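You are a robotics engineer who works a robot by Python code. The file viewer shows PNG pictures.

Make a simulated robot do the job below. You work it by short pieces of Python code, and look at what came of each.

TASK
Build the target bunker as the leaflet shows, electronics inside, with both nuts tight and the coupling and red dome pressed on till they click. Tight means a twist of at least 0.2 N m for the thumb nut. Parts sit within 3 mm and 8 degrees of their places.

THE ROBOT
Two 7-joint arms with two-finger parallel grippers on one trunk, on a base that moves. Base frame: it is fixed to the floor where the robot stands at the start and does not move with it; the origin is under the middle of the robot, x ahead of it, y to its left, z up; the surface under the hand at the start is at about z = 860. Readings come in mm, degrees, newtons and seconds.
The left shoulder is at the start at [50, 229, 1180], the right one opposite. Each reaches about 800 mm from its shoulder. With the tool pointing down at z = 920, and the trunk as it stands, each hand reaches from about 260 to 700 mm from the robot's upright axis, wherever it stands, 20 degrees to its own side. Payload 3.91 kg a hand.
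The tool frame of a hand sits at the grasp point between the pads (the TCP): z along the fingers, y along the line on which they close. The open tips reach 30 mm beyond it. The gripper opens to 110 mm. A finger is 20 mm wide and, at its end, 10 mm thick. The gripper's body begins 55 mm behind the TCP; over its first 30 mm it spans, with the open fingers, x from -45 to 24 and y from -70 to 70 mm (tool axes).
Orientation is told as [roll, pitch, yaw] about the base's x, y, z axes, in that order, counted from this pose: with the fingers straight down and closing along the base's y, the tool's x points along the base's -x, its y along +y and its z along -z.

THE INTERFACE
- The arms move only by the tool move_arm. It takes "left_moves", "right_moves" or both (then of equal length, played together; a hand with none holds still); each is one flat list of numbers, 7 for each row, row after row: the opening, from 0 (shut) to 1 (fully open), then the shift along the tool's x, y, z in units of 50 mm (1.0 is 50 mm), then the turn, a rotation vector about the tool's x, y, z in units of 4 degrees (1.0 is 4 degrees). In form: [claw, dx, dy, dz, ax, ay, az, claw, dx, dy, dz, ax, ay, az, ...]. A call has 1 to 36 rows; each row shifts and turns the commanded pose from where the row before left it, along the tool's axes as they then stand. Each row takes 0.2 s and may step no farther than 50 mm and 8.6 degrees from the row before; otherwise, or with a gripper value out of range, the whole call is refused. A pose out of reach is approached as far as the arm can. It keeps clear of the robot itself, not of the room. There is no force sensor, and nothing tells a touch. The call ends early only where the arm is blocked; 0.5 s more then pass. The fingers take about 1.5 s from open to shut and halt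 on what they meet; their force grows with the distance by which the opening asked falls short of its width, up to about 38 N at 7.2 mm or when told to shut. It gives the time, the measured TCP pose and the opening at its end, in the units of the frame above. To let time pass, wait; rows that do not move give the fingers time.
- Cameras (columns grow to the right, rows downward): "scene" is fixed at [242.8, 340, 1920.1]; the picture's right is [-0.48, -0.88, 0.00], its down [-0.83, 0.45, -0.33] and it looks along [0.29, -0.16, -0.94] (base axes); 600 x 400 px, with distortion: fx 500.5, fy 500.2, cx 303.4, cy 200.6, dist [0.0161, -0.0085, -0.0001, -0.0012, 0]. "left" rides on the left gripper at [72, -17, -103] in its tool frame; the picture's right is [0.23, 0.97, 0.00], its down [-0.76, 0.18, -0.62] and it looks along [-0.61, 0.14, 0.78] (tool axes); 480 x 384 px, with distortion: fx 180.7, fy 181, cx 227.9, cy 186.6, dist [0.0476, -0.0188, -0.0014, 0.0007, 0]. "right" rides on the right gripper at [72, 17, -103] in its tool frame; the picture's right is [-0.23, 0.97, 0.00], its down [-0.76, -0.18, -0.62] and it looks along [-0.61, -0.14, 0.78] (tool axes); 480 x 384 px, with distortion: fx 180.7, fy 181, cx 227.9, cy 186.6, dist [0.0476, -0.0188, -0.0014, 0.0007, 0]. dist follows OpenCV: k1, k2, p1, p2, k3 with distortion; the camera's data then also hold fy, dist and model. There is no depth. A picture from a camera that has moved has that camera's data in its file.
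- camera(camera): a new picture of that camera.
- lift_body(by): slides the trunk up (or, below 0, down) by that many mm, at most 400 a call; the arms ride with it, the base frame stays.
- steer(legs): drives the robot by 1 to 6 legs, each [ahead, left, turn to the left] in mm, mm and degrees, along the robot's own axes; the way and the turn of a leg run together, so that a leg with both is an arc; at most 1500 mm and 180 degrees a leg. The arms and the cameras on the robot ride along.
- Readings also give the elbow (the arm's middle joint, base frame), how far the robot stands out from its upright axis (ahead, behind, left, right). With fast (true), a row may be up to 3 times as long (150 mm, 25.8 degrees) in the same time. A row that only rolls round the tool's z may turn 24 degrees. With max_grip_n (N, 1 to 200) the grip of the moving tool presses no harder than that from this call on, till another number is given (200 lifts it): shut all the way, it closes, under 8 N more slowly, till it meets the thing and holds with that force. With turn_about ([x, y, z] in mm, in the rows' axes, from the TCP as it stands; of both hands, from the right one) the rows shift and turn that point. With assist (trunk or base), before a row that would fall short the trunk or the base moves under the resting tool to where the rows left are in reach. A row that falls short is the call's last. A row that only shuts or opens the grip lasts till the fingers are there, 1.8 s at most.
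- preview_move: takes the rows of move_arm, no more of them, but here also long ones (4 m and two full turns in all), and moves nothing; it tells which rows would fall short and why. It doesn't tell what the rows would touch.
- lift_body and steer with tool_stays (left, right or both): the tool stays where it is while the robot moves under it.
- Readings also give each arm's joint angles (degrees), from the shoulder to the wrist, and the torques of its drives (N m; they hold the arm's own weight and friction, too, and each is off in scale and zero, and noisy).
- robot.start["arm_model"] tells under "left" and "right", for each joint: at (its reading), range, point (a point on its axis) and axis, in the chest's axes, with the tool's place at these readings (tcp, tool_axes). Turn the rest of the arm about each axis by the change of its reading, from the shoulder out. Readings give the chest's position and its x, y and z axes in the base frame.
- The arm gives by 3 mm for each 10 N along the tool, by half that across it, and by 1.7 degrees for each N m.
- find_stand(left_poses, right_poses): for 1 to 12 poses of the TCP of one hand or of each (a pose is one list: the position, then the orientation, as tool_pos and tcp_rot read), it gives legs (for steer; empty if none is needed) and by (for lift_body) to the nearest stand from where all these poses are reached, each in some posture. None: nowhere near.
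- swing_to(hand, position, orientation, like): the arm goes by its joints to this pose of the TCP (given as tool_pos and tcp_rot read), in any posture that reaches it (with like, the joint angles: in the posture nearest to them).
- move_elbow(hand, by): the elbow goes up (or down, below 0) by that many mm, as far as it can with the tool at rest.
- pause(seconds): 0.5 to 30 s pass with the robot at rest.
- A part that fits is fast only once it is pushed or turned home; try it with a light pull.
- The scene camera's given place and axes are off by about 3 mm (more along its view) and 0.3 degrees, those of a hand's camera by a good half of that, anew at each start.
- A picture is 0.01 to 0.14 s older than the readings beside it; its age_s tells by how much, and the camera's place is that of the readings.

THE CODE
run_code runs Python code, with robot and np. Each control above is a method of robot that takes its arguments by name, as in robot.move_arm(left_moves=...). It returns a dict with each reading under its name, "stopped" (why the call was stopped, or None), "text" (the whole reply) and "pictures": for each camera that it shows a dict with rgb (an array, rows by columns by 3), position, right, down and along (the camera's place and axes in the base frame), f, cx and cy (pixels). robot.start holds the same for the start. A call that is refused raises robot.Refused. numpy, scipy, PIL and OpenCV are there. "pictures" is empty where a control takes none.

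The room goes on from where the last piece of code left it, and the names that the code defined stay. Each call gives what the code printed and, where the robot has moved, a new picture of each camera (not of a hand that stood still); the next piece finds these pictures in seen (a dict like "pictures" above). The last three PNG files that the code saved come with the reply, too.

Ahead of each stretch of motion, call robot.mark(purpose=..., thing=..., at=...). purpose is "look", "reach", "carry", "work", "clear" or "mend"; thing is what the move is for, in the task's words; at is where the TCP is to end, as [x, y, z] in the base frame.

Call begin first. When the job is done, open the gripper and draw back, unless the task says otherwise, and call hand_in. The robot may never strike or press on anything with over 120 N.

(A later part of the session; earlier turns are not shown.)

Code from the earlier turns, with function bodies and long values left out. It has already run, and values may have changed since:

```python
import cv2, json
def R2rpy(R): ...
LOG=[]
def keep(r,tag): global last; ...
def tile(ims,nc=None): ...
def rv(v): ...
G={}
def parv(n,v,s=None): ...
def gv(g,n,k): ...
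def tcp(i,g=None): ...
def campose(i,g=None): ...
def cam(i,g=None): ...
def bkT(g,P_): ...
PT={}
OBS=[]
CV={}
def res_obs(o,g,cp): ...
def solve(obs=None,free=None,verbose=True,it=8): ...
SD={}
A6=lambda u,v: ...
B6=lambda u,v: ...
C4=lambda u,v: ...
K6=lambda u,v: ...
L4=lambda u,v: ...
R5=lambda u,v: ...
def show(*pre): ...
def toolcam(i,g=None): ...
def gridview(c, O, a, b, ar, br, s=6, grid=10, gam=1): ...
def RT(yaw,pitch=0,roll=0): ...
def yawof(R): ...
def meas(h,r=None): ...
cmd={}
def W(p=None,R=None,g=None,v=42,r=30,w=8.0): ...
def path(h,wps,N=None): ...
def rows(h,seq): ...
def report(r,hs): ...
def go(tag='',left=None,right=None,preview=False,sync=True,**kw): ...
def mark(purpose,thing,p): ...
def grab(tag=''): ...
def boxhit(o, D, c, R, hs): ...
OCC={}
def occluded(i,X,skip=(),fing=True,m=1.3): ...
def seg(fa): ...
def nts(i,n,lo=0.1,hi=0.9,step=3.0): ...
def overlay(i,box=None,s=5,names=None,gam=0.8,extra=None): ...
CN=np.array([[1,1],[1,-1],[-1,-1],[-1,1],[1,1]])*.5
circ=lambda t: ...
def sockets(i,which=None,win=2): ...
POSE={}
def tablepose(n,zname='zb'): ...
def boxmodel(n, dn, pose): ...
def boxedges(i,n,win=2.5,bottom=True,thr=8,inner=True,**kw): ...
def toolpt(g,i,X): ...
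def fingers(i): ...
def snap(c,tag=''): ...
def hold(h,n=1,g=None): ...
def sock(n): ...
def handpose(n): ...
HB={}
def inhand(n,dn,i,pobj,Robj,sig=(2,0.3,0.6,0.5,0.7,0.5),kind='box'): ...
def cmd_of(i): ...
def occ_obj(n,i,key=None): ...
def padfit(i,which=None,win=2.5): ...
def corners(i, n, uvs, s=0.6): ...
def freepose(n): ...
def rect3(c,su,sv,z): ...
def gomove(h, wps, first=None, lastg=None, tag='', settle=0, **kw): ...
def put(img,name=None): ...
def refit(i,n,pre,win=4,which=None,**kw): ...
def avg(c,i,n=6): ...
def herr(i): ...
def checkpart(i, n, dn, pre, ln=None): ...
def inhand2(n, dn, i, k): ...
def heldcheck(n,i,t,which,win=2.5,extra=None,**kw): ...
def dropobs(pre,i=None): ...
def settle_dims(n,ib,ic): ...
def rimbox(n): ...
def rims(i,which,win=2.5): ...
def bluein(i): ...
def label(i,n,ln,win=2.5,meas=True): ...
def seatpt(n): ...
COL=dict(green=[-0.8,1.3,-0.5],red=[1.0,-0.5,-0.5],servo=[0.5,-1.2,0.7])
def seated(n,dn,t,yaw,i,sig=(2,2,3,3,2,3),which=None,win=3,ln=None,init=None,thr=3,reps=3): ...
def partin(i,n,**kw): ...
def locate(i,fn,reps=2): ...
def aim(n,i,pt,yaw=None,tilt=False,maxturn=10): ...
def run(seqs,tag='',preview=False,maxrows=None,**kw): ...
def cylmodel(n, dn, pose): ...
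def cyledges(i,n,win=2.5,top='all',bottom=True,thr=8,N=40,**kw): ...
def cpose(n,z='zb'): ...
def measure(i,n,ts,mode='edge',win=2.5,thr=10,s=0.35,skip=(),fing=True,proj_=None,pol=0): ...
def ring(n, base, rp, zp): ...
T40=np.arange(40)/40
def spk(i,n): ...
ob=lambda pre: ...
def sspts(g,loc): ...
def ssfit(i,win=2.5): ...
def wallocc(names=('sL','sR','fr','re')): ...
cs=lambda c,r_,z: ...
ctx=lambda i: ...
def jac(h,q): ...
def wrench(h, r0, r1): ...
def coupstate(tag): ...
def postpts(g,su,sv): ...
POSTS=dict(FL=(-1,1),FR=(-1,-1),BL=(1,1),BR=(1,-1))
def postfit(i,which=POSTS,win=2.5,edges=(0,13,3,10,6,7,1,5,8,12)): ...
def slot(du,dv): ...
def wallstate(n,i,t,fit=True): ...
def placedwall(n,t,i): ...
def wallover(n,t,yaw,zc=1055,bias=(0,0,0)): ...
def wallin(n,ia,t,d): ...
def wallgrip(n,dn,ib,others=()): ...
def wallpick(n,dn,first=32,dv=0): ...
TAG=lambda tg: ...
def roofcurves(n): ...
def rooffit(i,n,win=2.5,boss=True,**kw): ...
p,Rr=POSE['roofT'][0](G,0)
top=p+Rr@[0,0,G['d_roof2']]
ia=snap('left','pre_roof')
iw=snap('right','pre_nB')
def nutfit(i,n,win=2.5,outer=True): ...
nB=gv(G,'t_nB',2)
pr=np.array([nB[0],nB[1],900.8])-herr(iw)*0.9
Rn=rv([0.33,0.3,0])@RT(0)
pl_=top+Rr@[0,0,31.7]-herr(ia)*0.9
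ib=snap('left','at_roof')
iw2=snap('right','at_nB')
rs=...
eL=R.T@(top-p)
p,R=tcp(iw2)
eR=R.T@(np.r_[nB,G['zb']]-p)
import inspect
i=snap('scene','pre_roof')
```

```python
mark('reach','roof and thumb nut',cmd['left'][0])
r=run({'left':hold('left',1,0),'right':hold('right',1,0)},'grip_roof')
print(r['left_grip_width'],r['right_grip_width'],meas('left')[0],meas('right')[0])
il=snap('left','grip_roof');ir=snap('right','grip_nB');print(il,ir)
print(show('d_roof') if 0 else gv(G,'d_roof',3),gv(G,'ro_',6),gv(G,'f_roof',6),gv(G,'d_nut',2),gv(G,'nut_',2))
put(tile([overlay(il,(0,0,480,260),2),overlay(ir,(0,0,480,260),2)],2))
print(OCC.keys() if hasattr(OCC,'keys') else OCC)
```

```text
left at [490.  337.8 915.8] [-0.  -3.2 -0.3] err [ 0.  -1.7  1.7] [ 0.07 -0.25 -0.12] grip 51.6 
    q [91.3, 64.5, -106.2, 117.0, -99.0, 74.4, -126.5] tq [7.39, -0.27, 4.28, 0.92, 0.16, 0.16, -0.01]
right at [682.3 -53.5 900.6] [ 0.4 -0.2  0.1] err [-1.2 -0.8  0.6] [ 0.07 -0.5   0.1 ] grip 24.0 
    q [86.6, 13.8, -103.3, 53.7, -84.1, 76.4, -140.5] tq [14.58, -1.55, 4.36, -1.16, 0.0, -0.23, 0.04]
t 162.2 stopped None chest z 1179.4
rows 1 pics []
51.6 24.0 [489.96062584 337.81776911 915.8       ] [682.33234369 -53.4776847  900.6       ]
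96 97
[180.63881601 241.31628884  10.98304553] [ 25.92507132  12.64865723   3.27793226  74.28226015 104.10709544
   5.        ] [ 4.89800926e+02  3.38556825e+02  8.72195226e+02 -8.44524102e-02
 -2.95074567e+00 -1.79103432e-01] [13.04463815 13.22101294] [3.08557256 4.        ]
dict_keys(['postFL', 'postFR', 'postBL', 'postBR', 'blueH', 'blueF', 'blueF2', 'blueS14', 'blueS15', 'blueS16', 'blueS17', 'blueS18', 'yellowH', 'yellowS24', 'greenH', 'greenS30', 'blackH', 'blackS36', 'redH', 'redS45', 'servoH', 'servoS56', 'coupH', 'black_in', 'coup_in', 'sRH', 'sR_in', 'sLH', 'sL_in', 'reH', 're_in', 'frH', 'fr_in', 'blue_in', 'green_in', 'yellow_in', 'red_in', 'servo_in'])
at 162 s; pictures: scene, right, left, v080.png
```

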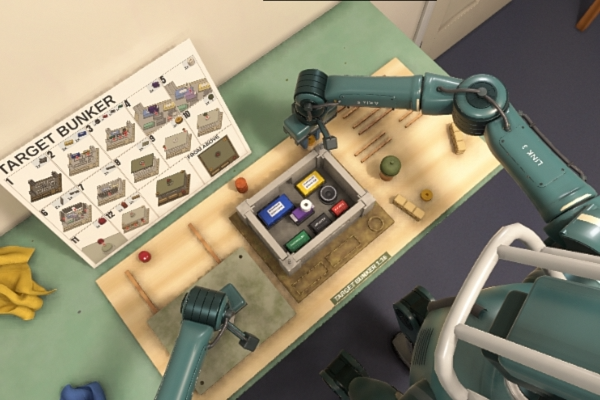

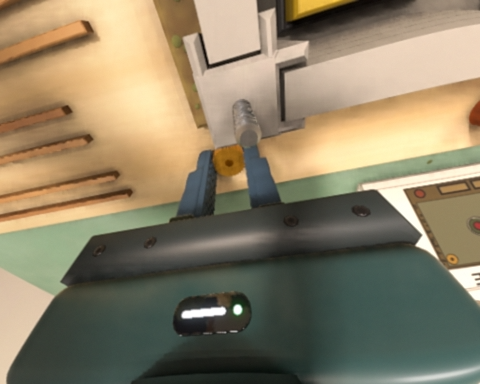

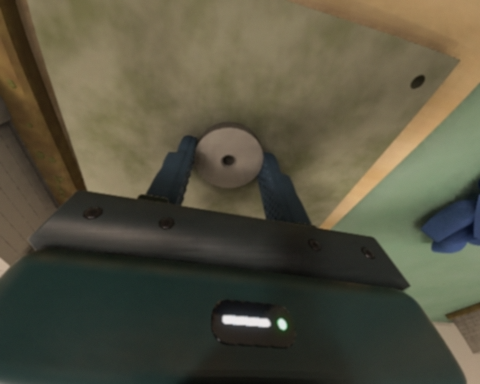

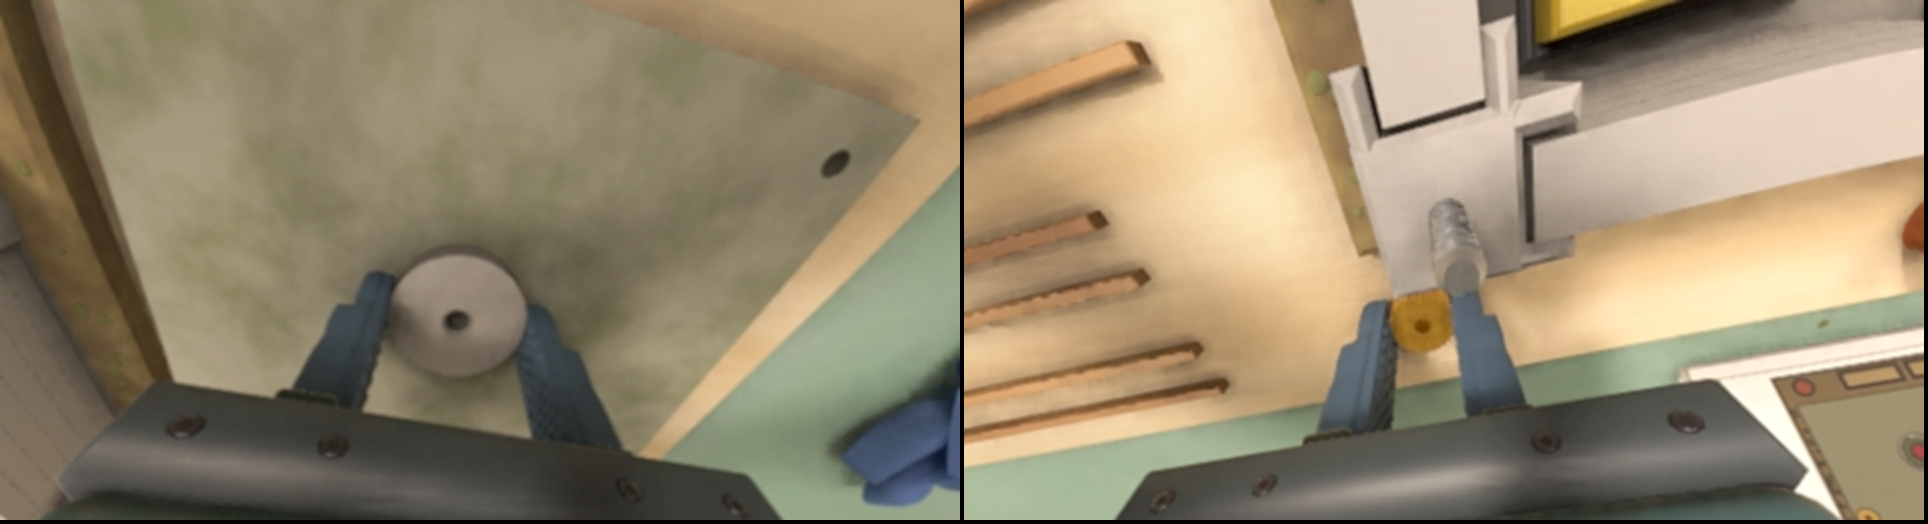

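```python
HB['h_roof']=np.diag([-1.,1,-1]);HB['h_nB']=np.diag([-1.,1,-1])
parv('h_roof',[0.6,0,32.62+G['d_roof2'],0,0,0],[1.5,0.5,1.5,1,1.5,1.5]);boxmodel('roofH','d_roof',handpose('h_roof'));roofcurves('roofH')
parv('h_nB',[0.2,0,32.7,0,0,0],[1.5,0.4,0.7,0.5,0.7,0.01]);cylmodel('nBH','d_nut',handpose('h_nB'))
for rep in range(3):
    rooffit(il,'roofH',3.5 if rep==0 else 2.5);nutfit(ir,'nBH')
    solve(obs=[o for o in OBS if o['i'] in(il,ir)],free=['h_roof','h_nB'],verbose=rep==2)
print(gv(G,'h_roof',6).round(2),[round(SD[f'h_roof{k}'],2) for k in range(6)]);print(gv(G,'h_nB',6).round(2))
put(tile([overlay(il,(0,0,480,260),2),overlay(ir,(190,110,270,200),6)],2))
p,R=POSE['roofH'][0](G,il);print(p,R2rpy(R@np.diag([-1.,1,-1])))
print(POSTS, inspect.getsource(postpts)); print(gv(G,'po',6),gv(G,'pc',2), gv(G,'bk',4))
```

```text
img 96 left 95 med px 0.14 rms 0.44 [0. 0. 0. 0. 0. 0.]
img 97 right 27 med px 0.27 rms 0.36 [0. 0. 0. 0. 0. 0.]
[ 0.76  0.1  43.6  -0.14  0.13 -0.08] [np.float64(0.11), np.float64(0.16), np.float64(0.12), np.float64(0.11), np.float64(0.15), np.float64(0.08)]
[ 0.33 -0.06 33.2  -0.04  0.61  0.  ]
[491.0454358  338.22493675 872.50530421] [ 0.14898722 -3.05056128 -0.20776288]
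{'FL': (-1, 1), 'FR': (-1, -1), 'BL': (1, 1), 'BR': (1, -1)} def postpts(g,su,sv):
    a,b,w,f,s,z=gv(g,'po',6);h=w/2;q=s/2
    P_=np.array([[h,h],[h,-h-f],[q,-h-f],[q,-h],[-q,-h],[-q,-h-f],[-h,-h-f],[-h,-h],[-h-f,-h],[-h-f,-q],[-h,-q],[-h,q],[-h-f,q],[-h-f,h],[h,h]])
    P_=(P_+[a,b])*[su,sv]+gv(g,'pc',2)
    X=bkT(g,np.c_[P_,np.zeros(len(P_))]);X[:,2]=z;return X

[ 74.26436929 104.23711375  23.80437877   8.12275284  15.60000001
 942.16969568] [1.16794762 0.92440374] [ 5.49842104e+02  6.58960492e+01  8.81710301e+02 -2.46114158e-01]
at 162 s; pictures: v081.png
```

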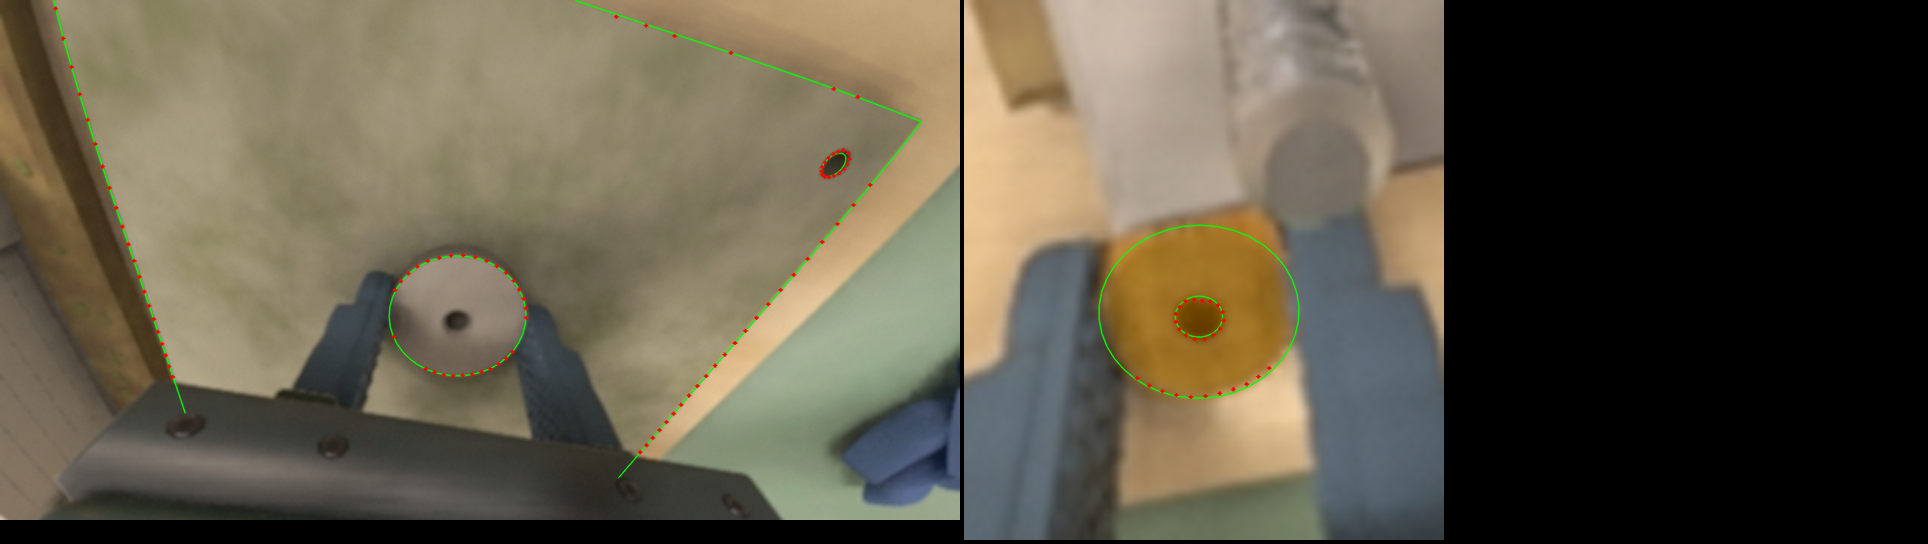

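```python
BC=np.array([551.0,66.8])
pL,RL=aim('roofH',il,[BC[0],BC[1],970.0],yaw=-0.25,tilt=True);print(pL,R2rpy(RL))
pL=pL+np.array([1.5,0,0])
p0,R0,_=cmd['left']
RR0=cmd['right'][1]@RT(0).T  # orientation offset of the right hand
mark('carry','roof',pL)
r=go('over_roof',left=[W(p0+[0,0,14],None,v=14,r=5),W([p0[0]+4,p0[1]-4,1024],RL,v=32,r=22),W([pL[0],pL[1],1024],RL,v=36,r=9),W(pL,RL,v=10)],
     right=[W([683.5,-58,935],None,v=25,r=20),W([625,-128,990],RR0@RT(10),v=30)],sync=False,maxrows=30)
il2=snap('left','over_roof');ir2=snap('right','over_roof');is2=snap('scene','over_roof');print(il2,ir2,is2)
for rep in range(2):
    rooffit(il2,'roofH')
put(tile([overlay(il2,(0,0,480,260),2),overlay(ir2,(0,0,480,260),2)],2))
```

```text
[ 552.19698467   68.24500653 1011.62096761] [-0.22265377  0.09964557 -0.21970065]
left at [ 551.2   67.3 1011.1] [-0.2 -0.  -0.3] err [-2.5 -1.  -0.5] [ 0.02 -0.1  -0.08] grip 51.6 
    q [98.8, 14.2, -97.4, 86.7, -81.1, 85.2, -108.7] tq [16.19, 0.39, 7.76, -0.92, 0.07, 0.03, 0.07]
right at [ 622.7 -128.7  990.7] [ 0.6  0.1 10.1] err [-2.3 -0.7  0.7] [ 0.24 -0.1   0.1 ] grip 24.0 
    q [99.0, 34.9, -103.6, 82.1, -81.0, 82.5, -144.2] tq [14.3, -0.54, 6.18, -1.36, 0.04, 0.02, 0.03]
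t 166.0 stopped None chest z 1179.1
rows 14 pics []
98 99 100
at 166 s; pictures: scene, right, left, v082.png
```

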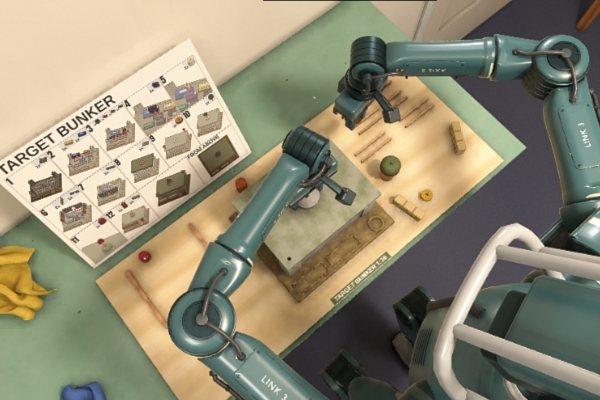

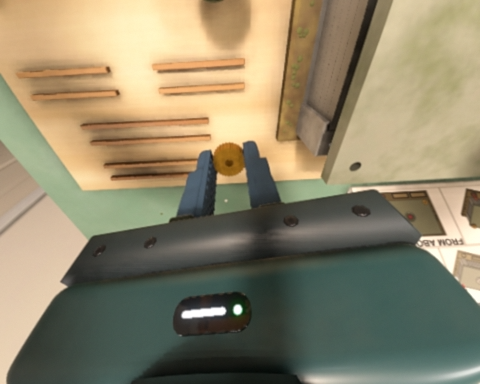

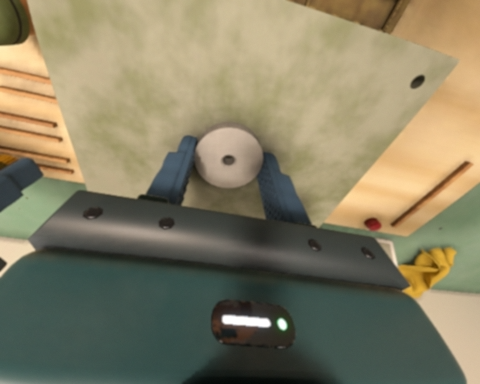

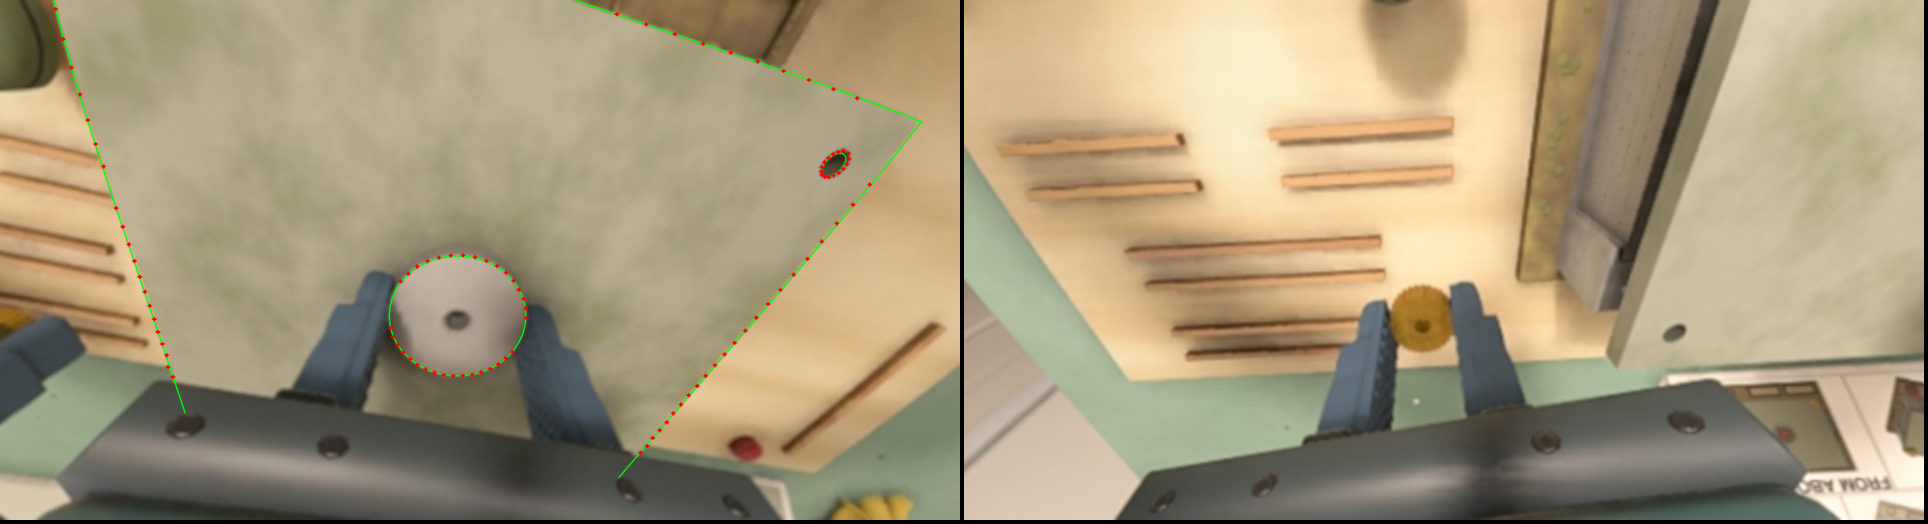

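```python
print(sorted({k.split('_')[0] for k in CV}))
print([k for k in CV if not any(x in k for x in ['_t','_b','_v'])][:200])
print(list(PT.keys()))
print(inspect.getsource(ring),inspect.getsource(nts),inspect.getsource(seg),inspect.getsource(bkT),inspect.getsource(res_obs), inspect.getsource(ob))
boxmodel('roofO','d_roof',lambda g,i:handpose('h_roof')(g,il2));roofcurves('roofO')
nm=[k for k in CV if k.startswith('roofO')]+[k for k in CV if k.startswith('PBR')]
put(overlay(ir2,(250,0,480,200),8,names=nm))
put(overlay(is2,(210,120,420,310),8,names=[k for k in CV if k.startswith('roofO')]))
```

```text
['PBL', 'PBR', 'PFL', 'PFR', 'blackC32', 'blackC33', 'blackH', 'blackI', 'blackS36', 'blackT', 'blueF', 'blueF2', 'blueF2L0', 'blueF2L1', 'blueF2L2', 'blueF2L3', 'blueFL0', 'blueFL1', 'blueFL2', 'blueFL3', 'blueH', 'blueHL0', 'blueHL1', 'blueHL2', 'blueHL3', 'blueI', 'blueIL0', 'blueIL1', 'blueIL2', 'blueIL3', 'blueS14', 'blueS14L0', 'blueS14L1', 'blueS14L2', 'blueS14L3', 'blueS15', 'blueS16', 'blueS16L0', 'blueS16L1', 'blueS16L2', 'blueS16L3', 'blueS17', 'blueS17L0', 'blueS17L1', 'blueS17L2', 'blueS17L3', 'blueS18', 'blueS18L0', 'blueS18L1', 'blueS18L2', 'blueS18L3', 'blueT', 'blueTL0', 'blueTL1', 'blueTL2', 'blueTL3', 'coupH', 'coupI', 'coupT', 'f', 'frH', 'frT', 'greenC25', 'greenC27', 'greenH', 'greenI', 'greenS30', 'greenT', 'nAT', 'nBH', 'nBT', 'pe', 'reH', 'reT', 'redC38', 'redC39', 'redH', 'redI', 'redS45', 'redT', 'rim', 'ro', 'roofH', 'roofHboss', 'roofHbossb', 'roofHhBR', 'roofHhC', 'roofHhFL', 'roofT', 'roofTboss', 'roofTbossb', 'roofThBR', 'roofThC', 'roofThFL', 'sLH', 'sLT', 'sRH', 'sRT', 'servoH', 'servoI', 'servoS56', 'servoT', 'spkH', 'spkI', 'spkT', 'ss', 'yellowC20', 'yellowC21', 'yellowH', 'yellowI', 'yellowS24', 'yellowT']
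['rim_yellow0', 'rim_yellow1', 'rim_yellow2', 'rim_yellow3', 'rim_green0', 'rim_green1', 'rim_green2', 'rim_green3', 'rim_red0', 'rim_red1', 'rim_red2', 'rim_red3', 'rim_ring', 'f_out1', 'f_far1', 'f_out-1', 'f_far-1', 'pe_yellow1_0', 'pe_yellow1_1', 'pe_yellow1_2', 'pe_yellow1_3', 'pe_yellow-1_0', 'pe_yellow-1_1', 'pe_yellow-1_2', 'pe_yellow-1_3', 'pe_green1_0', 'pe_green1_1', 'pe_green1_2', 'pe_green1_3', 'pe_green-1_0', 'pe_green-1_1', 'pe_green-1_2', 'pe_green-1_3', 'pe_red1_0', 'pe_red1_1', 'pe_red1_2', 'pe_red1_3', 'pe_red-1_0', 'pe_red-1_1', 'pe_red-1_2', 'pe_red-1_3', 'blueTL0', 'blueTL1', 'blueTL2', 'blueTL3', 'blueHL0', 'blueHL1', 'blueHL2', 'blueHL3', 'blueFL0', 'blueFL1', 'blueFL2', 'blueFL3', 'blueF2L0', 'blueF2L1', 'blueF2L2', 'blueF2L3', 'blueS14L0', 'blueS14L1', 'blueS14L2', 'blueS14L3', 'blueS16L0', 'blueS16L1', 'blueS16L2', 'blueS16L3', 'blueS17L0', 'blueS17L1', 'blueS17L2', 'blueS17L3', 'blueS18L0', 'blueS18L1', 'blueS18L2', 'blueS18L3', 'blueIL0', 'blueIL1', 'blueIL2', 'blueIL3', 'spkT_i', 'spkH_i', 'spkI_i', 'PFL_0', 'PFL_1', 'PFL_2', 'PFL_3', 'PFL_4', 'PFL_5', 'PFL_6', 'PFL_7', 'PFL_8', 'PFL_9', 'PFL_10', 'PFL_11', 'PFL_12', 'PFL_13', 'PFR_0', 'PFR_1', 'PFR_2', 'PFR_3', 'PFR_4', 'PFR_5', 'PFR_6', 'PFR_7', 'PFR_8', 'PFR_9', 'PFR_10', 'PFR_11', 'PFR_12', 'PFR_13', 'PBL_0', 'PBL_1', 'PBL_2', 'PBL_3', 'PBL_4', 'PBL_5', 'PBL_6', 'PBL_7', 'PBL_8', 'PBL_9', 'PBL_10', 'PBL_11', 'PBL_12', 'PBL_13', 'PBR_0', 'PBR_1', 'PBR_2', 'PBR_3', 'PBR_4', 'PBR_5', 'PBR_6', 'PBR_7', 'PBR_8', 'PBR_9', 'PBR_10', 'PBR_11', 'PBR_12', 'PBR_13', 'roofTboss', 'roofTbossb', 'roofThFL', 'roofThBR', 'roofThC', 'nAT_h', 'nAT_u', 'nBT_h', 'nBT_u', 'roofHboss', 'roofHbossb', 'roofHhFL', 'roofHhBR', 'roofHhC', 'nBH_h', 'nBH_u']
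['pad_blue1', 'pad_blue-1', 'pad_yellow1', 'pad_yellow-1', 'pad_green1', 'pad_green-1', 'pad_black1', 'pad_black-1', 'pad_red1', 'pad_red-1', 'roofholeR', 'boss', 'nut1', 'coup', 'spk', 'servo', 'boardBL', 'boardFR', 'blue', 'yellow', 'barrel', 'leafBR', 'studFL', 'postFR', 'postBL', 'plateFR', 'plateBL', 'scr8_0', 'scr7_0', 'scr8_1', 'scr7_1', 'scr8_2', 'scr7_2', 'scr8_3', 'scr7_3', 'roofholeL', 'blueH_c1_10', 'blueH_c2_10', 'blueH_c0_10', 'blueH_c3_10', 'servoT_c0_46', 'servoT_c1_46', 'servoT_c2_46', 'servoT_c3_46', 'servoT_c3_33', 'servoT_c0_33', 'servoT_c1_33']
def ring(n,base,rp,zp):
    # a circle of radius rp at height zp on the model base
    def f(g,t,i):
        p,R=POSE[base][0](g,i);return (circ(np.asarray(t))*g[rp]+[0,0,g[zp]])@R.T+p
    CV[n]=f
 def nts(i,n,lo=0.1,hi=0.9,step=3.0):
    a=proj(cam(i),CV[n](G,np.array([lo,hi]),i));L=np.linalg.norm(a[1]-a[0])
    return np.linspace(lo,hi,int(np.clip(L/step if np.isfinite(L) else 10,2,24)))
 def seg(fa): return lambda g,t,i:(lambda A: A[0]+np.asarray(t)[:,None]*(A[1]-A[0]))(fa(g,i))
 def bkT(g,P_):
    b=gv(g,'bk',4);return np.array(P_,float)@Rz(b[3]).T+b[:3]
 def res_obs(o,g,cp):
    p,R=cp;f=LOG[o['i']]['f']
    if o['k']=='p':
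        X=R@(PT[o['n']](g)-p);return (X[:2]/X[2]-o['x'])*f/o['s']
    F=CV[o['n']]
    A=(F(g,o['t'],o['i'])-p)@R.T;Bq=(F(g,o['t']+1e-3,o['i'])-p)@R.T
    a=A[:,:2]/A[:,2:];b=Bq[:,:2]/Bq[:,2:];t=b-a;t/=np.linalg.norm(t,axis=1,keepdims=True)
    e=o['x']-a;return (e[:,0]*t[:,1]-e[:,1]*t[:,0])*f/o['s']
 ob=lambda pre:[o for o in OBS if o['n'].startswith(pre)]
at 166 s; pictures: v083.png, v084.png
```

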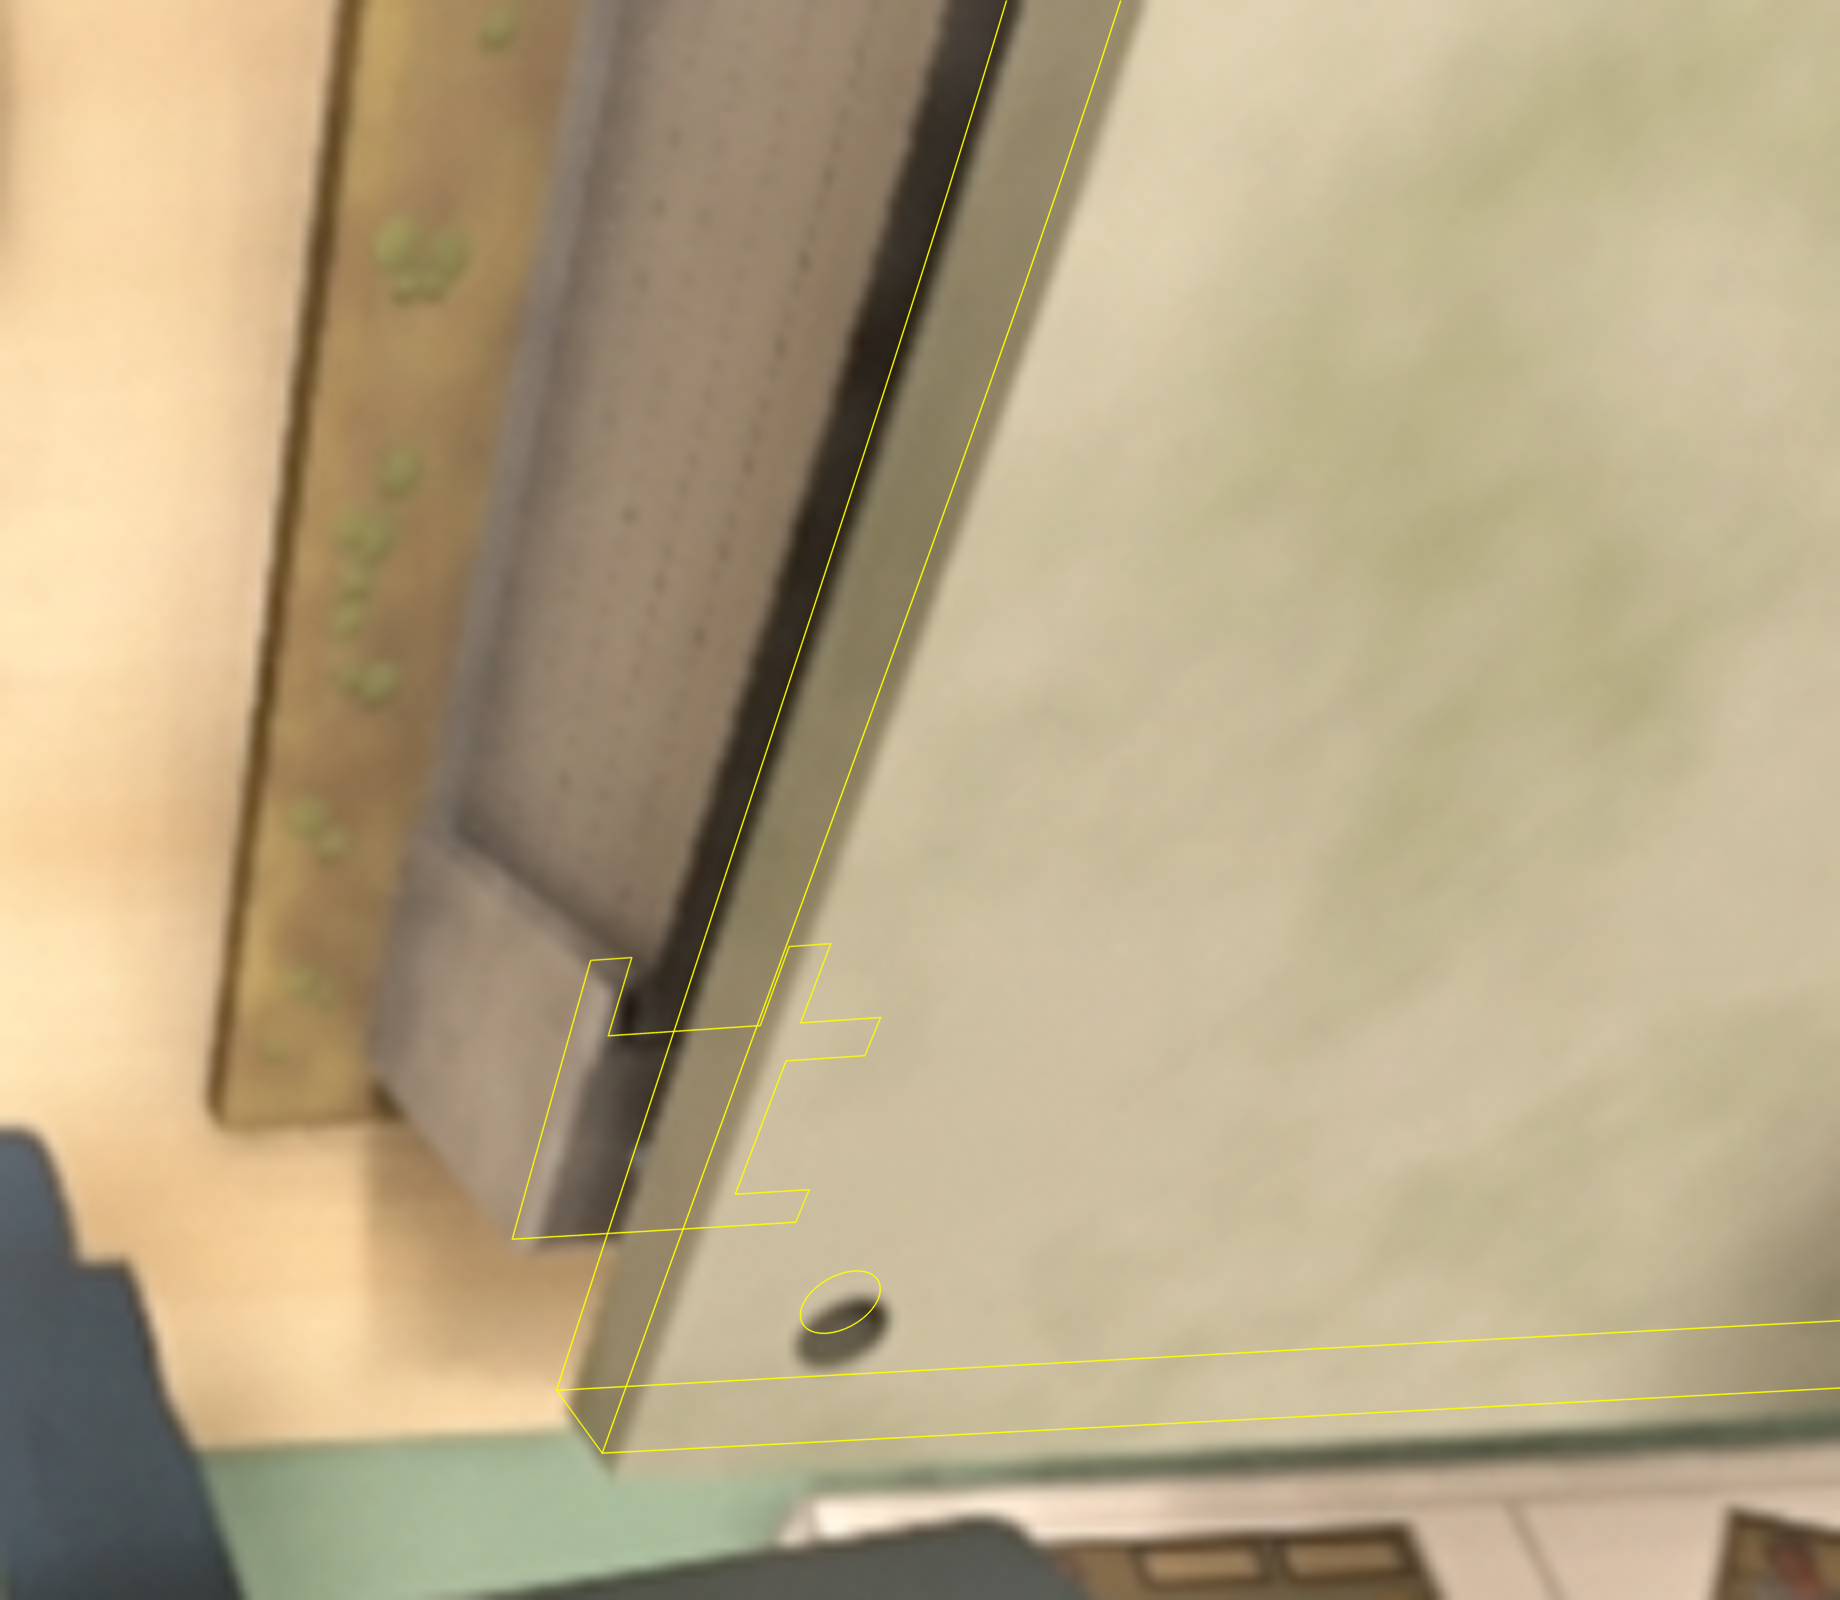

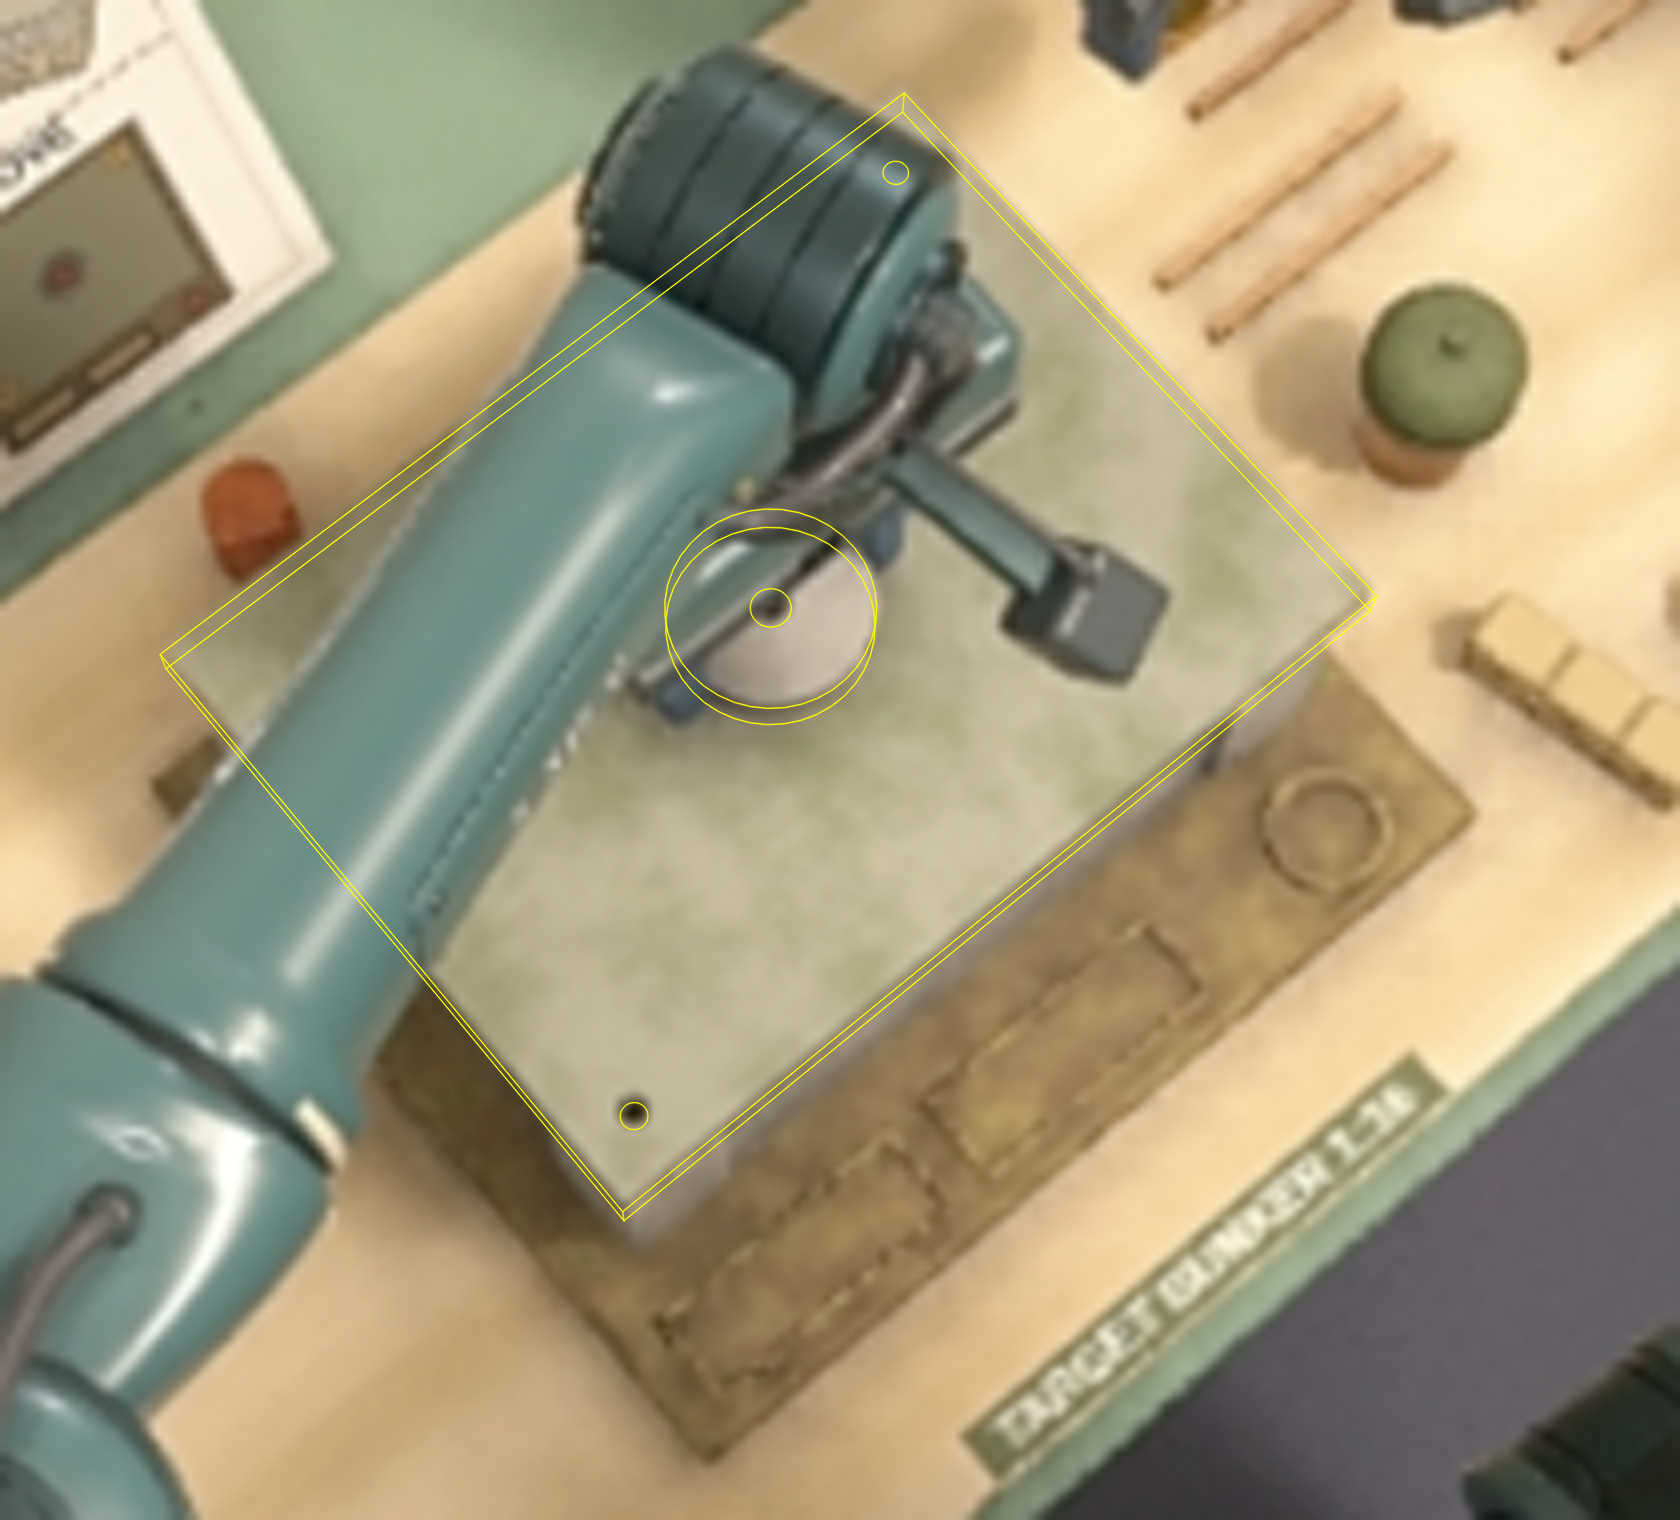

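```python
print({k:PT[k](G).round(1) for k in ['plateFR','plateBL','boardBL','boardFR','barrel']})
parv('t_plate',[532,67,-0.25],[10,10,1]);parv('d_plate',[236,270,8],[10,10,6]);boxmodel('plate','d_plate',tablepose('t_plate'))
nm=[k for k in CV if k.startswith('plate_')]
put(tile([overlay(i,(0,0,480,230),2,names=nm) for i in (4,5,57,70,91,92,94,98,99,88)],2))
```

```text
{'plateFR': array([414.6, -68.2, 874.2]), 'plateBL': array([650.1, 199.8, 872.5]), 'boardBL': array([718.9, 495.8, 870.6]), 'boardFR': array([ 361.1, -362.7,  866.4]), 'barrel': array([687.8, 135.5, 901.1])}
at 166 s; pictures: v085.png
```

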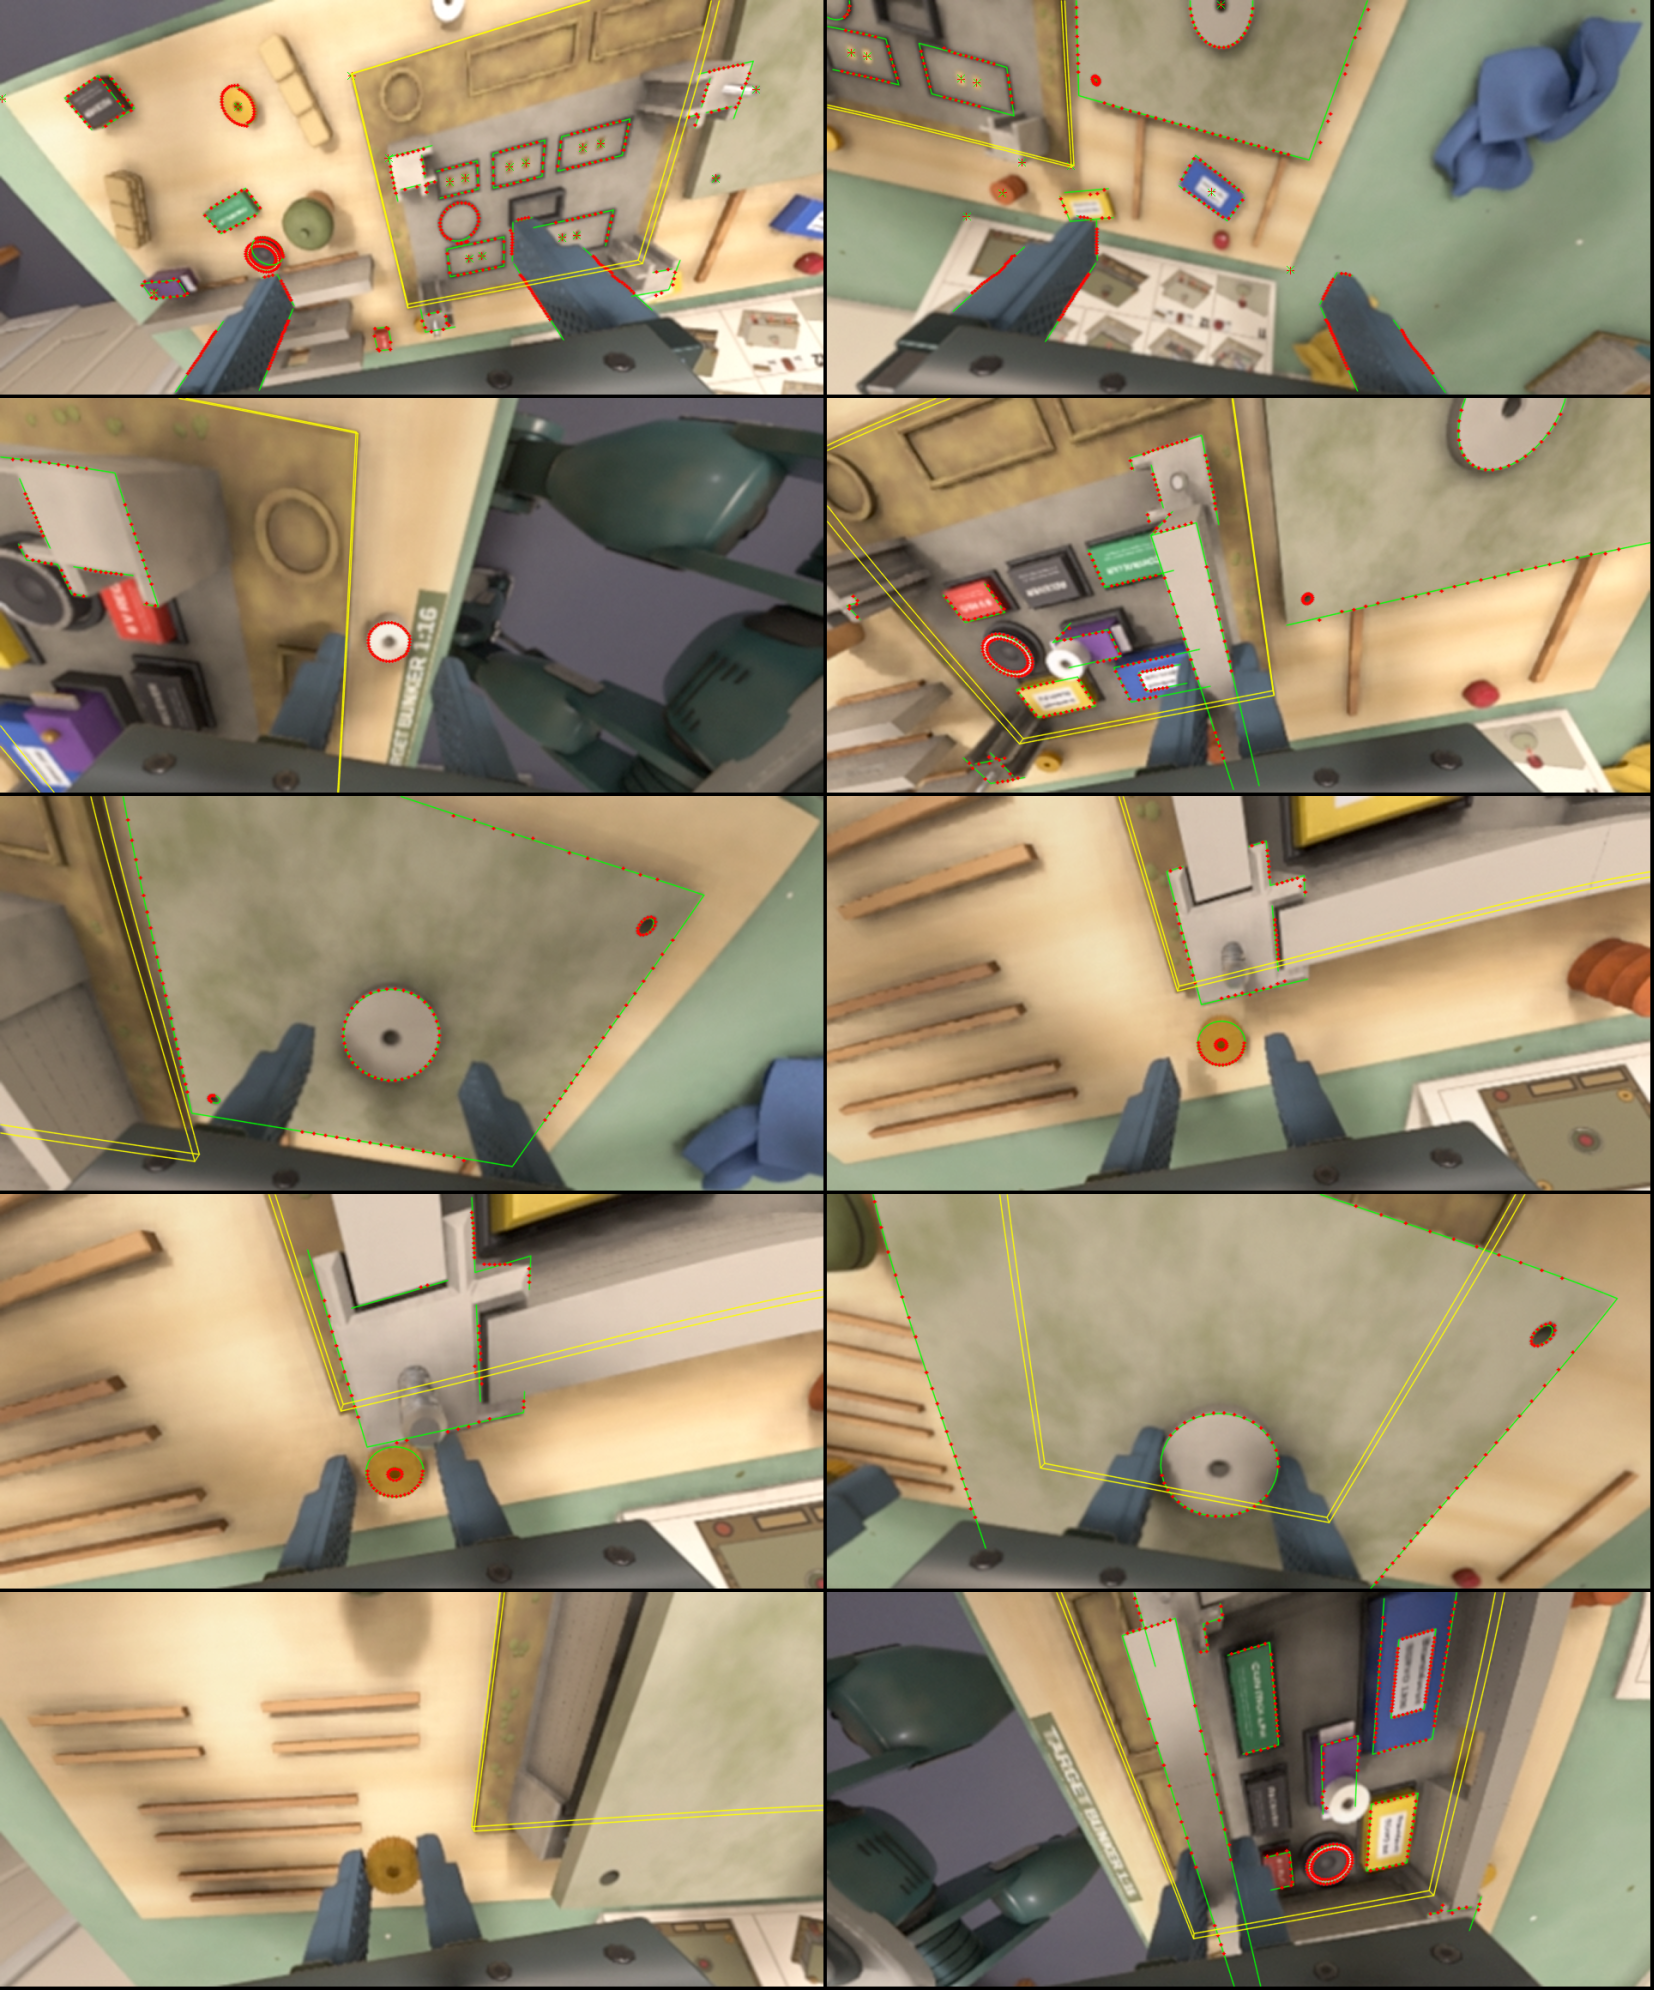

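```python
def pl(i,spec,win=2.5):
    for nm,lo,hi,pol in spec:
        measure(i,'plate_'+nm,nts(i,'plate_'+nm,lo,hi,5),'edge',win,6,s=0.4,fing=True)
print(CN)
for rep in range(2):
    pl(4,[('t2',.03,.97,0),('t1',.03,.97,0)])
    pl(57,[('t2',.03,.5,0),('t1',.6,.97,0)])
    pl(70,[('t3',.03,.97,0),('t2',.03,.97,0)])
    pl(5,[('t0',.03,.3,0),('t3',.03,.97,0)])
    pl(92,[('t1',.03,.97,0)]);pl(94,[('t1',.03,.97,0)])
    pl(88,[('t2',.03,.97,0)])
    pl(95,[('t2',.03,.97,0),('t1',.65,.97,0)]);pl(100,[('t2',.03,.97,0),('t1',.75,.97,0)])
    solve(obs=ob('plate'),free=['t_plate','d_plate'],verbose=rep==1)
print(gv(G,'t_plate',3),gv(G,'d_plate',3))
put(tile([overlay(i,(0,0,480,230),2) for i in (4,5,57,70,92,94)],2))
put(overlay(ir2,(250,0,480,200),8,names=[k for k in CV if k.startswith('plate_')]))
```

```text
[[ 0.5  0.5]
 [ 0.5 -0.5]
 [-0.5 -0.5]
 [-0.5  0.5]
 [ 0.5  0.5]]
img 1 right 2 med px 0.21 rms 0.23 [-0.16 -0.46  0.13 -0.09  0.02  0.02]
img 2 left 2 med px 0.02 rms 0.03 [-0.88  0.03  0.75  0.05  0.06 -0.02]
img 3 scene 4 med px 0.46 rms 0.42 
img 4 right 40 med px 0.4 rms 0.62 [-0.9  -0.18 -0.56 -0.05  0.01 -0.03]
img 5 left 18 med px 0.46 rms 1.35 [-0.71  0.05  0.45 -0.02  0.05 -0.  ]
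img 57 left 29 med px 0.44 rms 0.44 [ 0.16 -0.06 -0.03 -0.   -0.   -0.  ]
img 70 right 21 med px 0.38 rms 1.11 [-1.04  0.72  0.09 -0.05  0.07  0.01]
img 88 right 16 med px 0.33 rms 0.43 [-1.03  0.84  0.61 -0.01 -0.04  0.05]
img 92 right 3 med px 0.31 rms 0.29 [-0.39 -0.21  0.2  -0.   -0.02  0.02]
img 94 right 3 med px 0.15 rms 0.17 [-0.54 -0.52 -0.43  0.    0.05 -0.03]
img 95 scene 27 med px 0.37 rms 0.38 
img 100 scene 27 med px 0.41 rms 0.4 
[ 5.30896724e+02  6.67979448e+01 -3.08018473e-01] [236.80408963 270.71915898  10.87376574]
at 166 s; pictures: v086.png, v087.png
```

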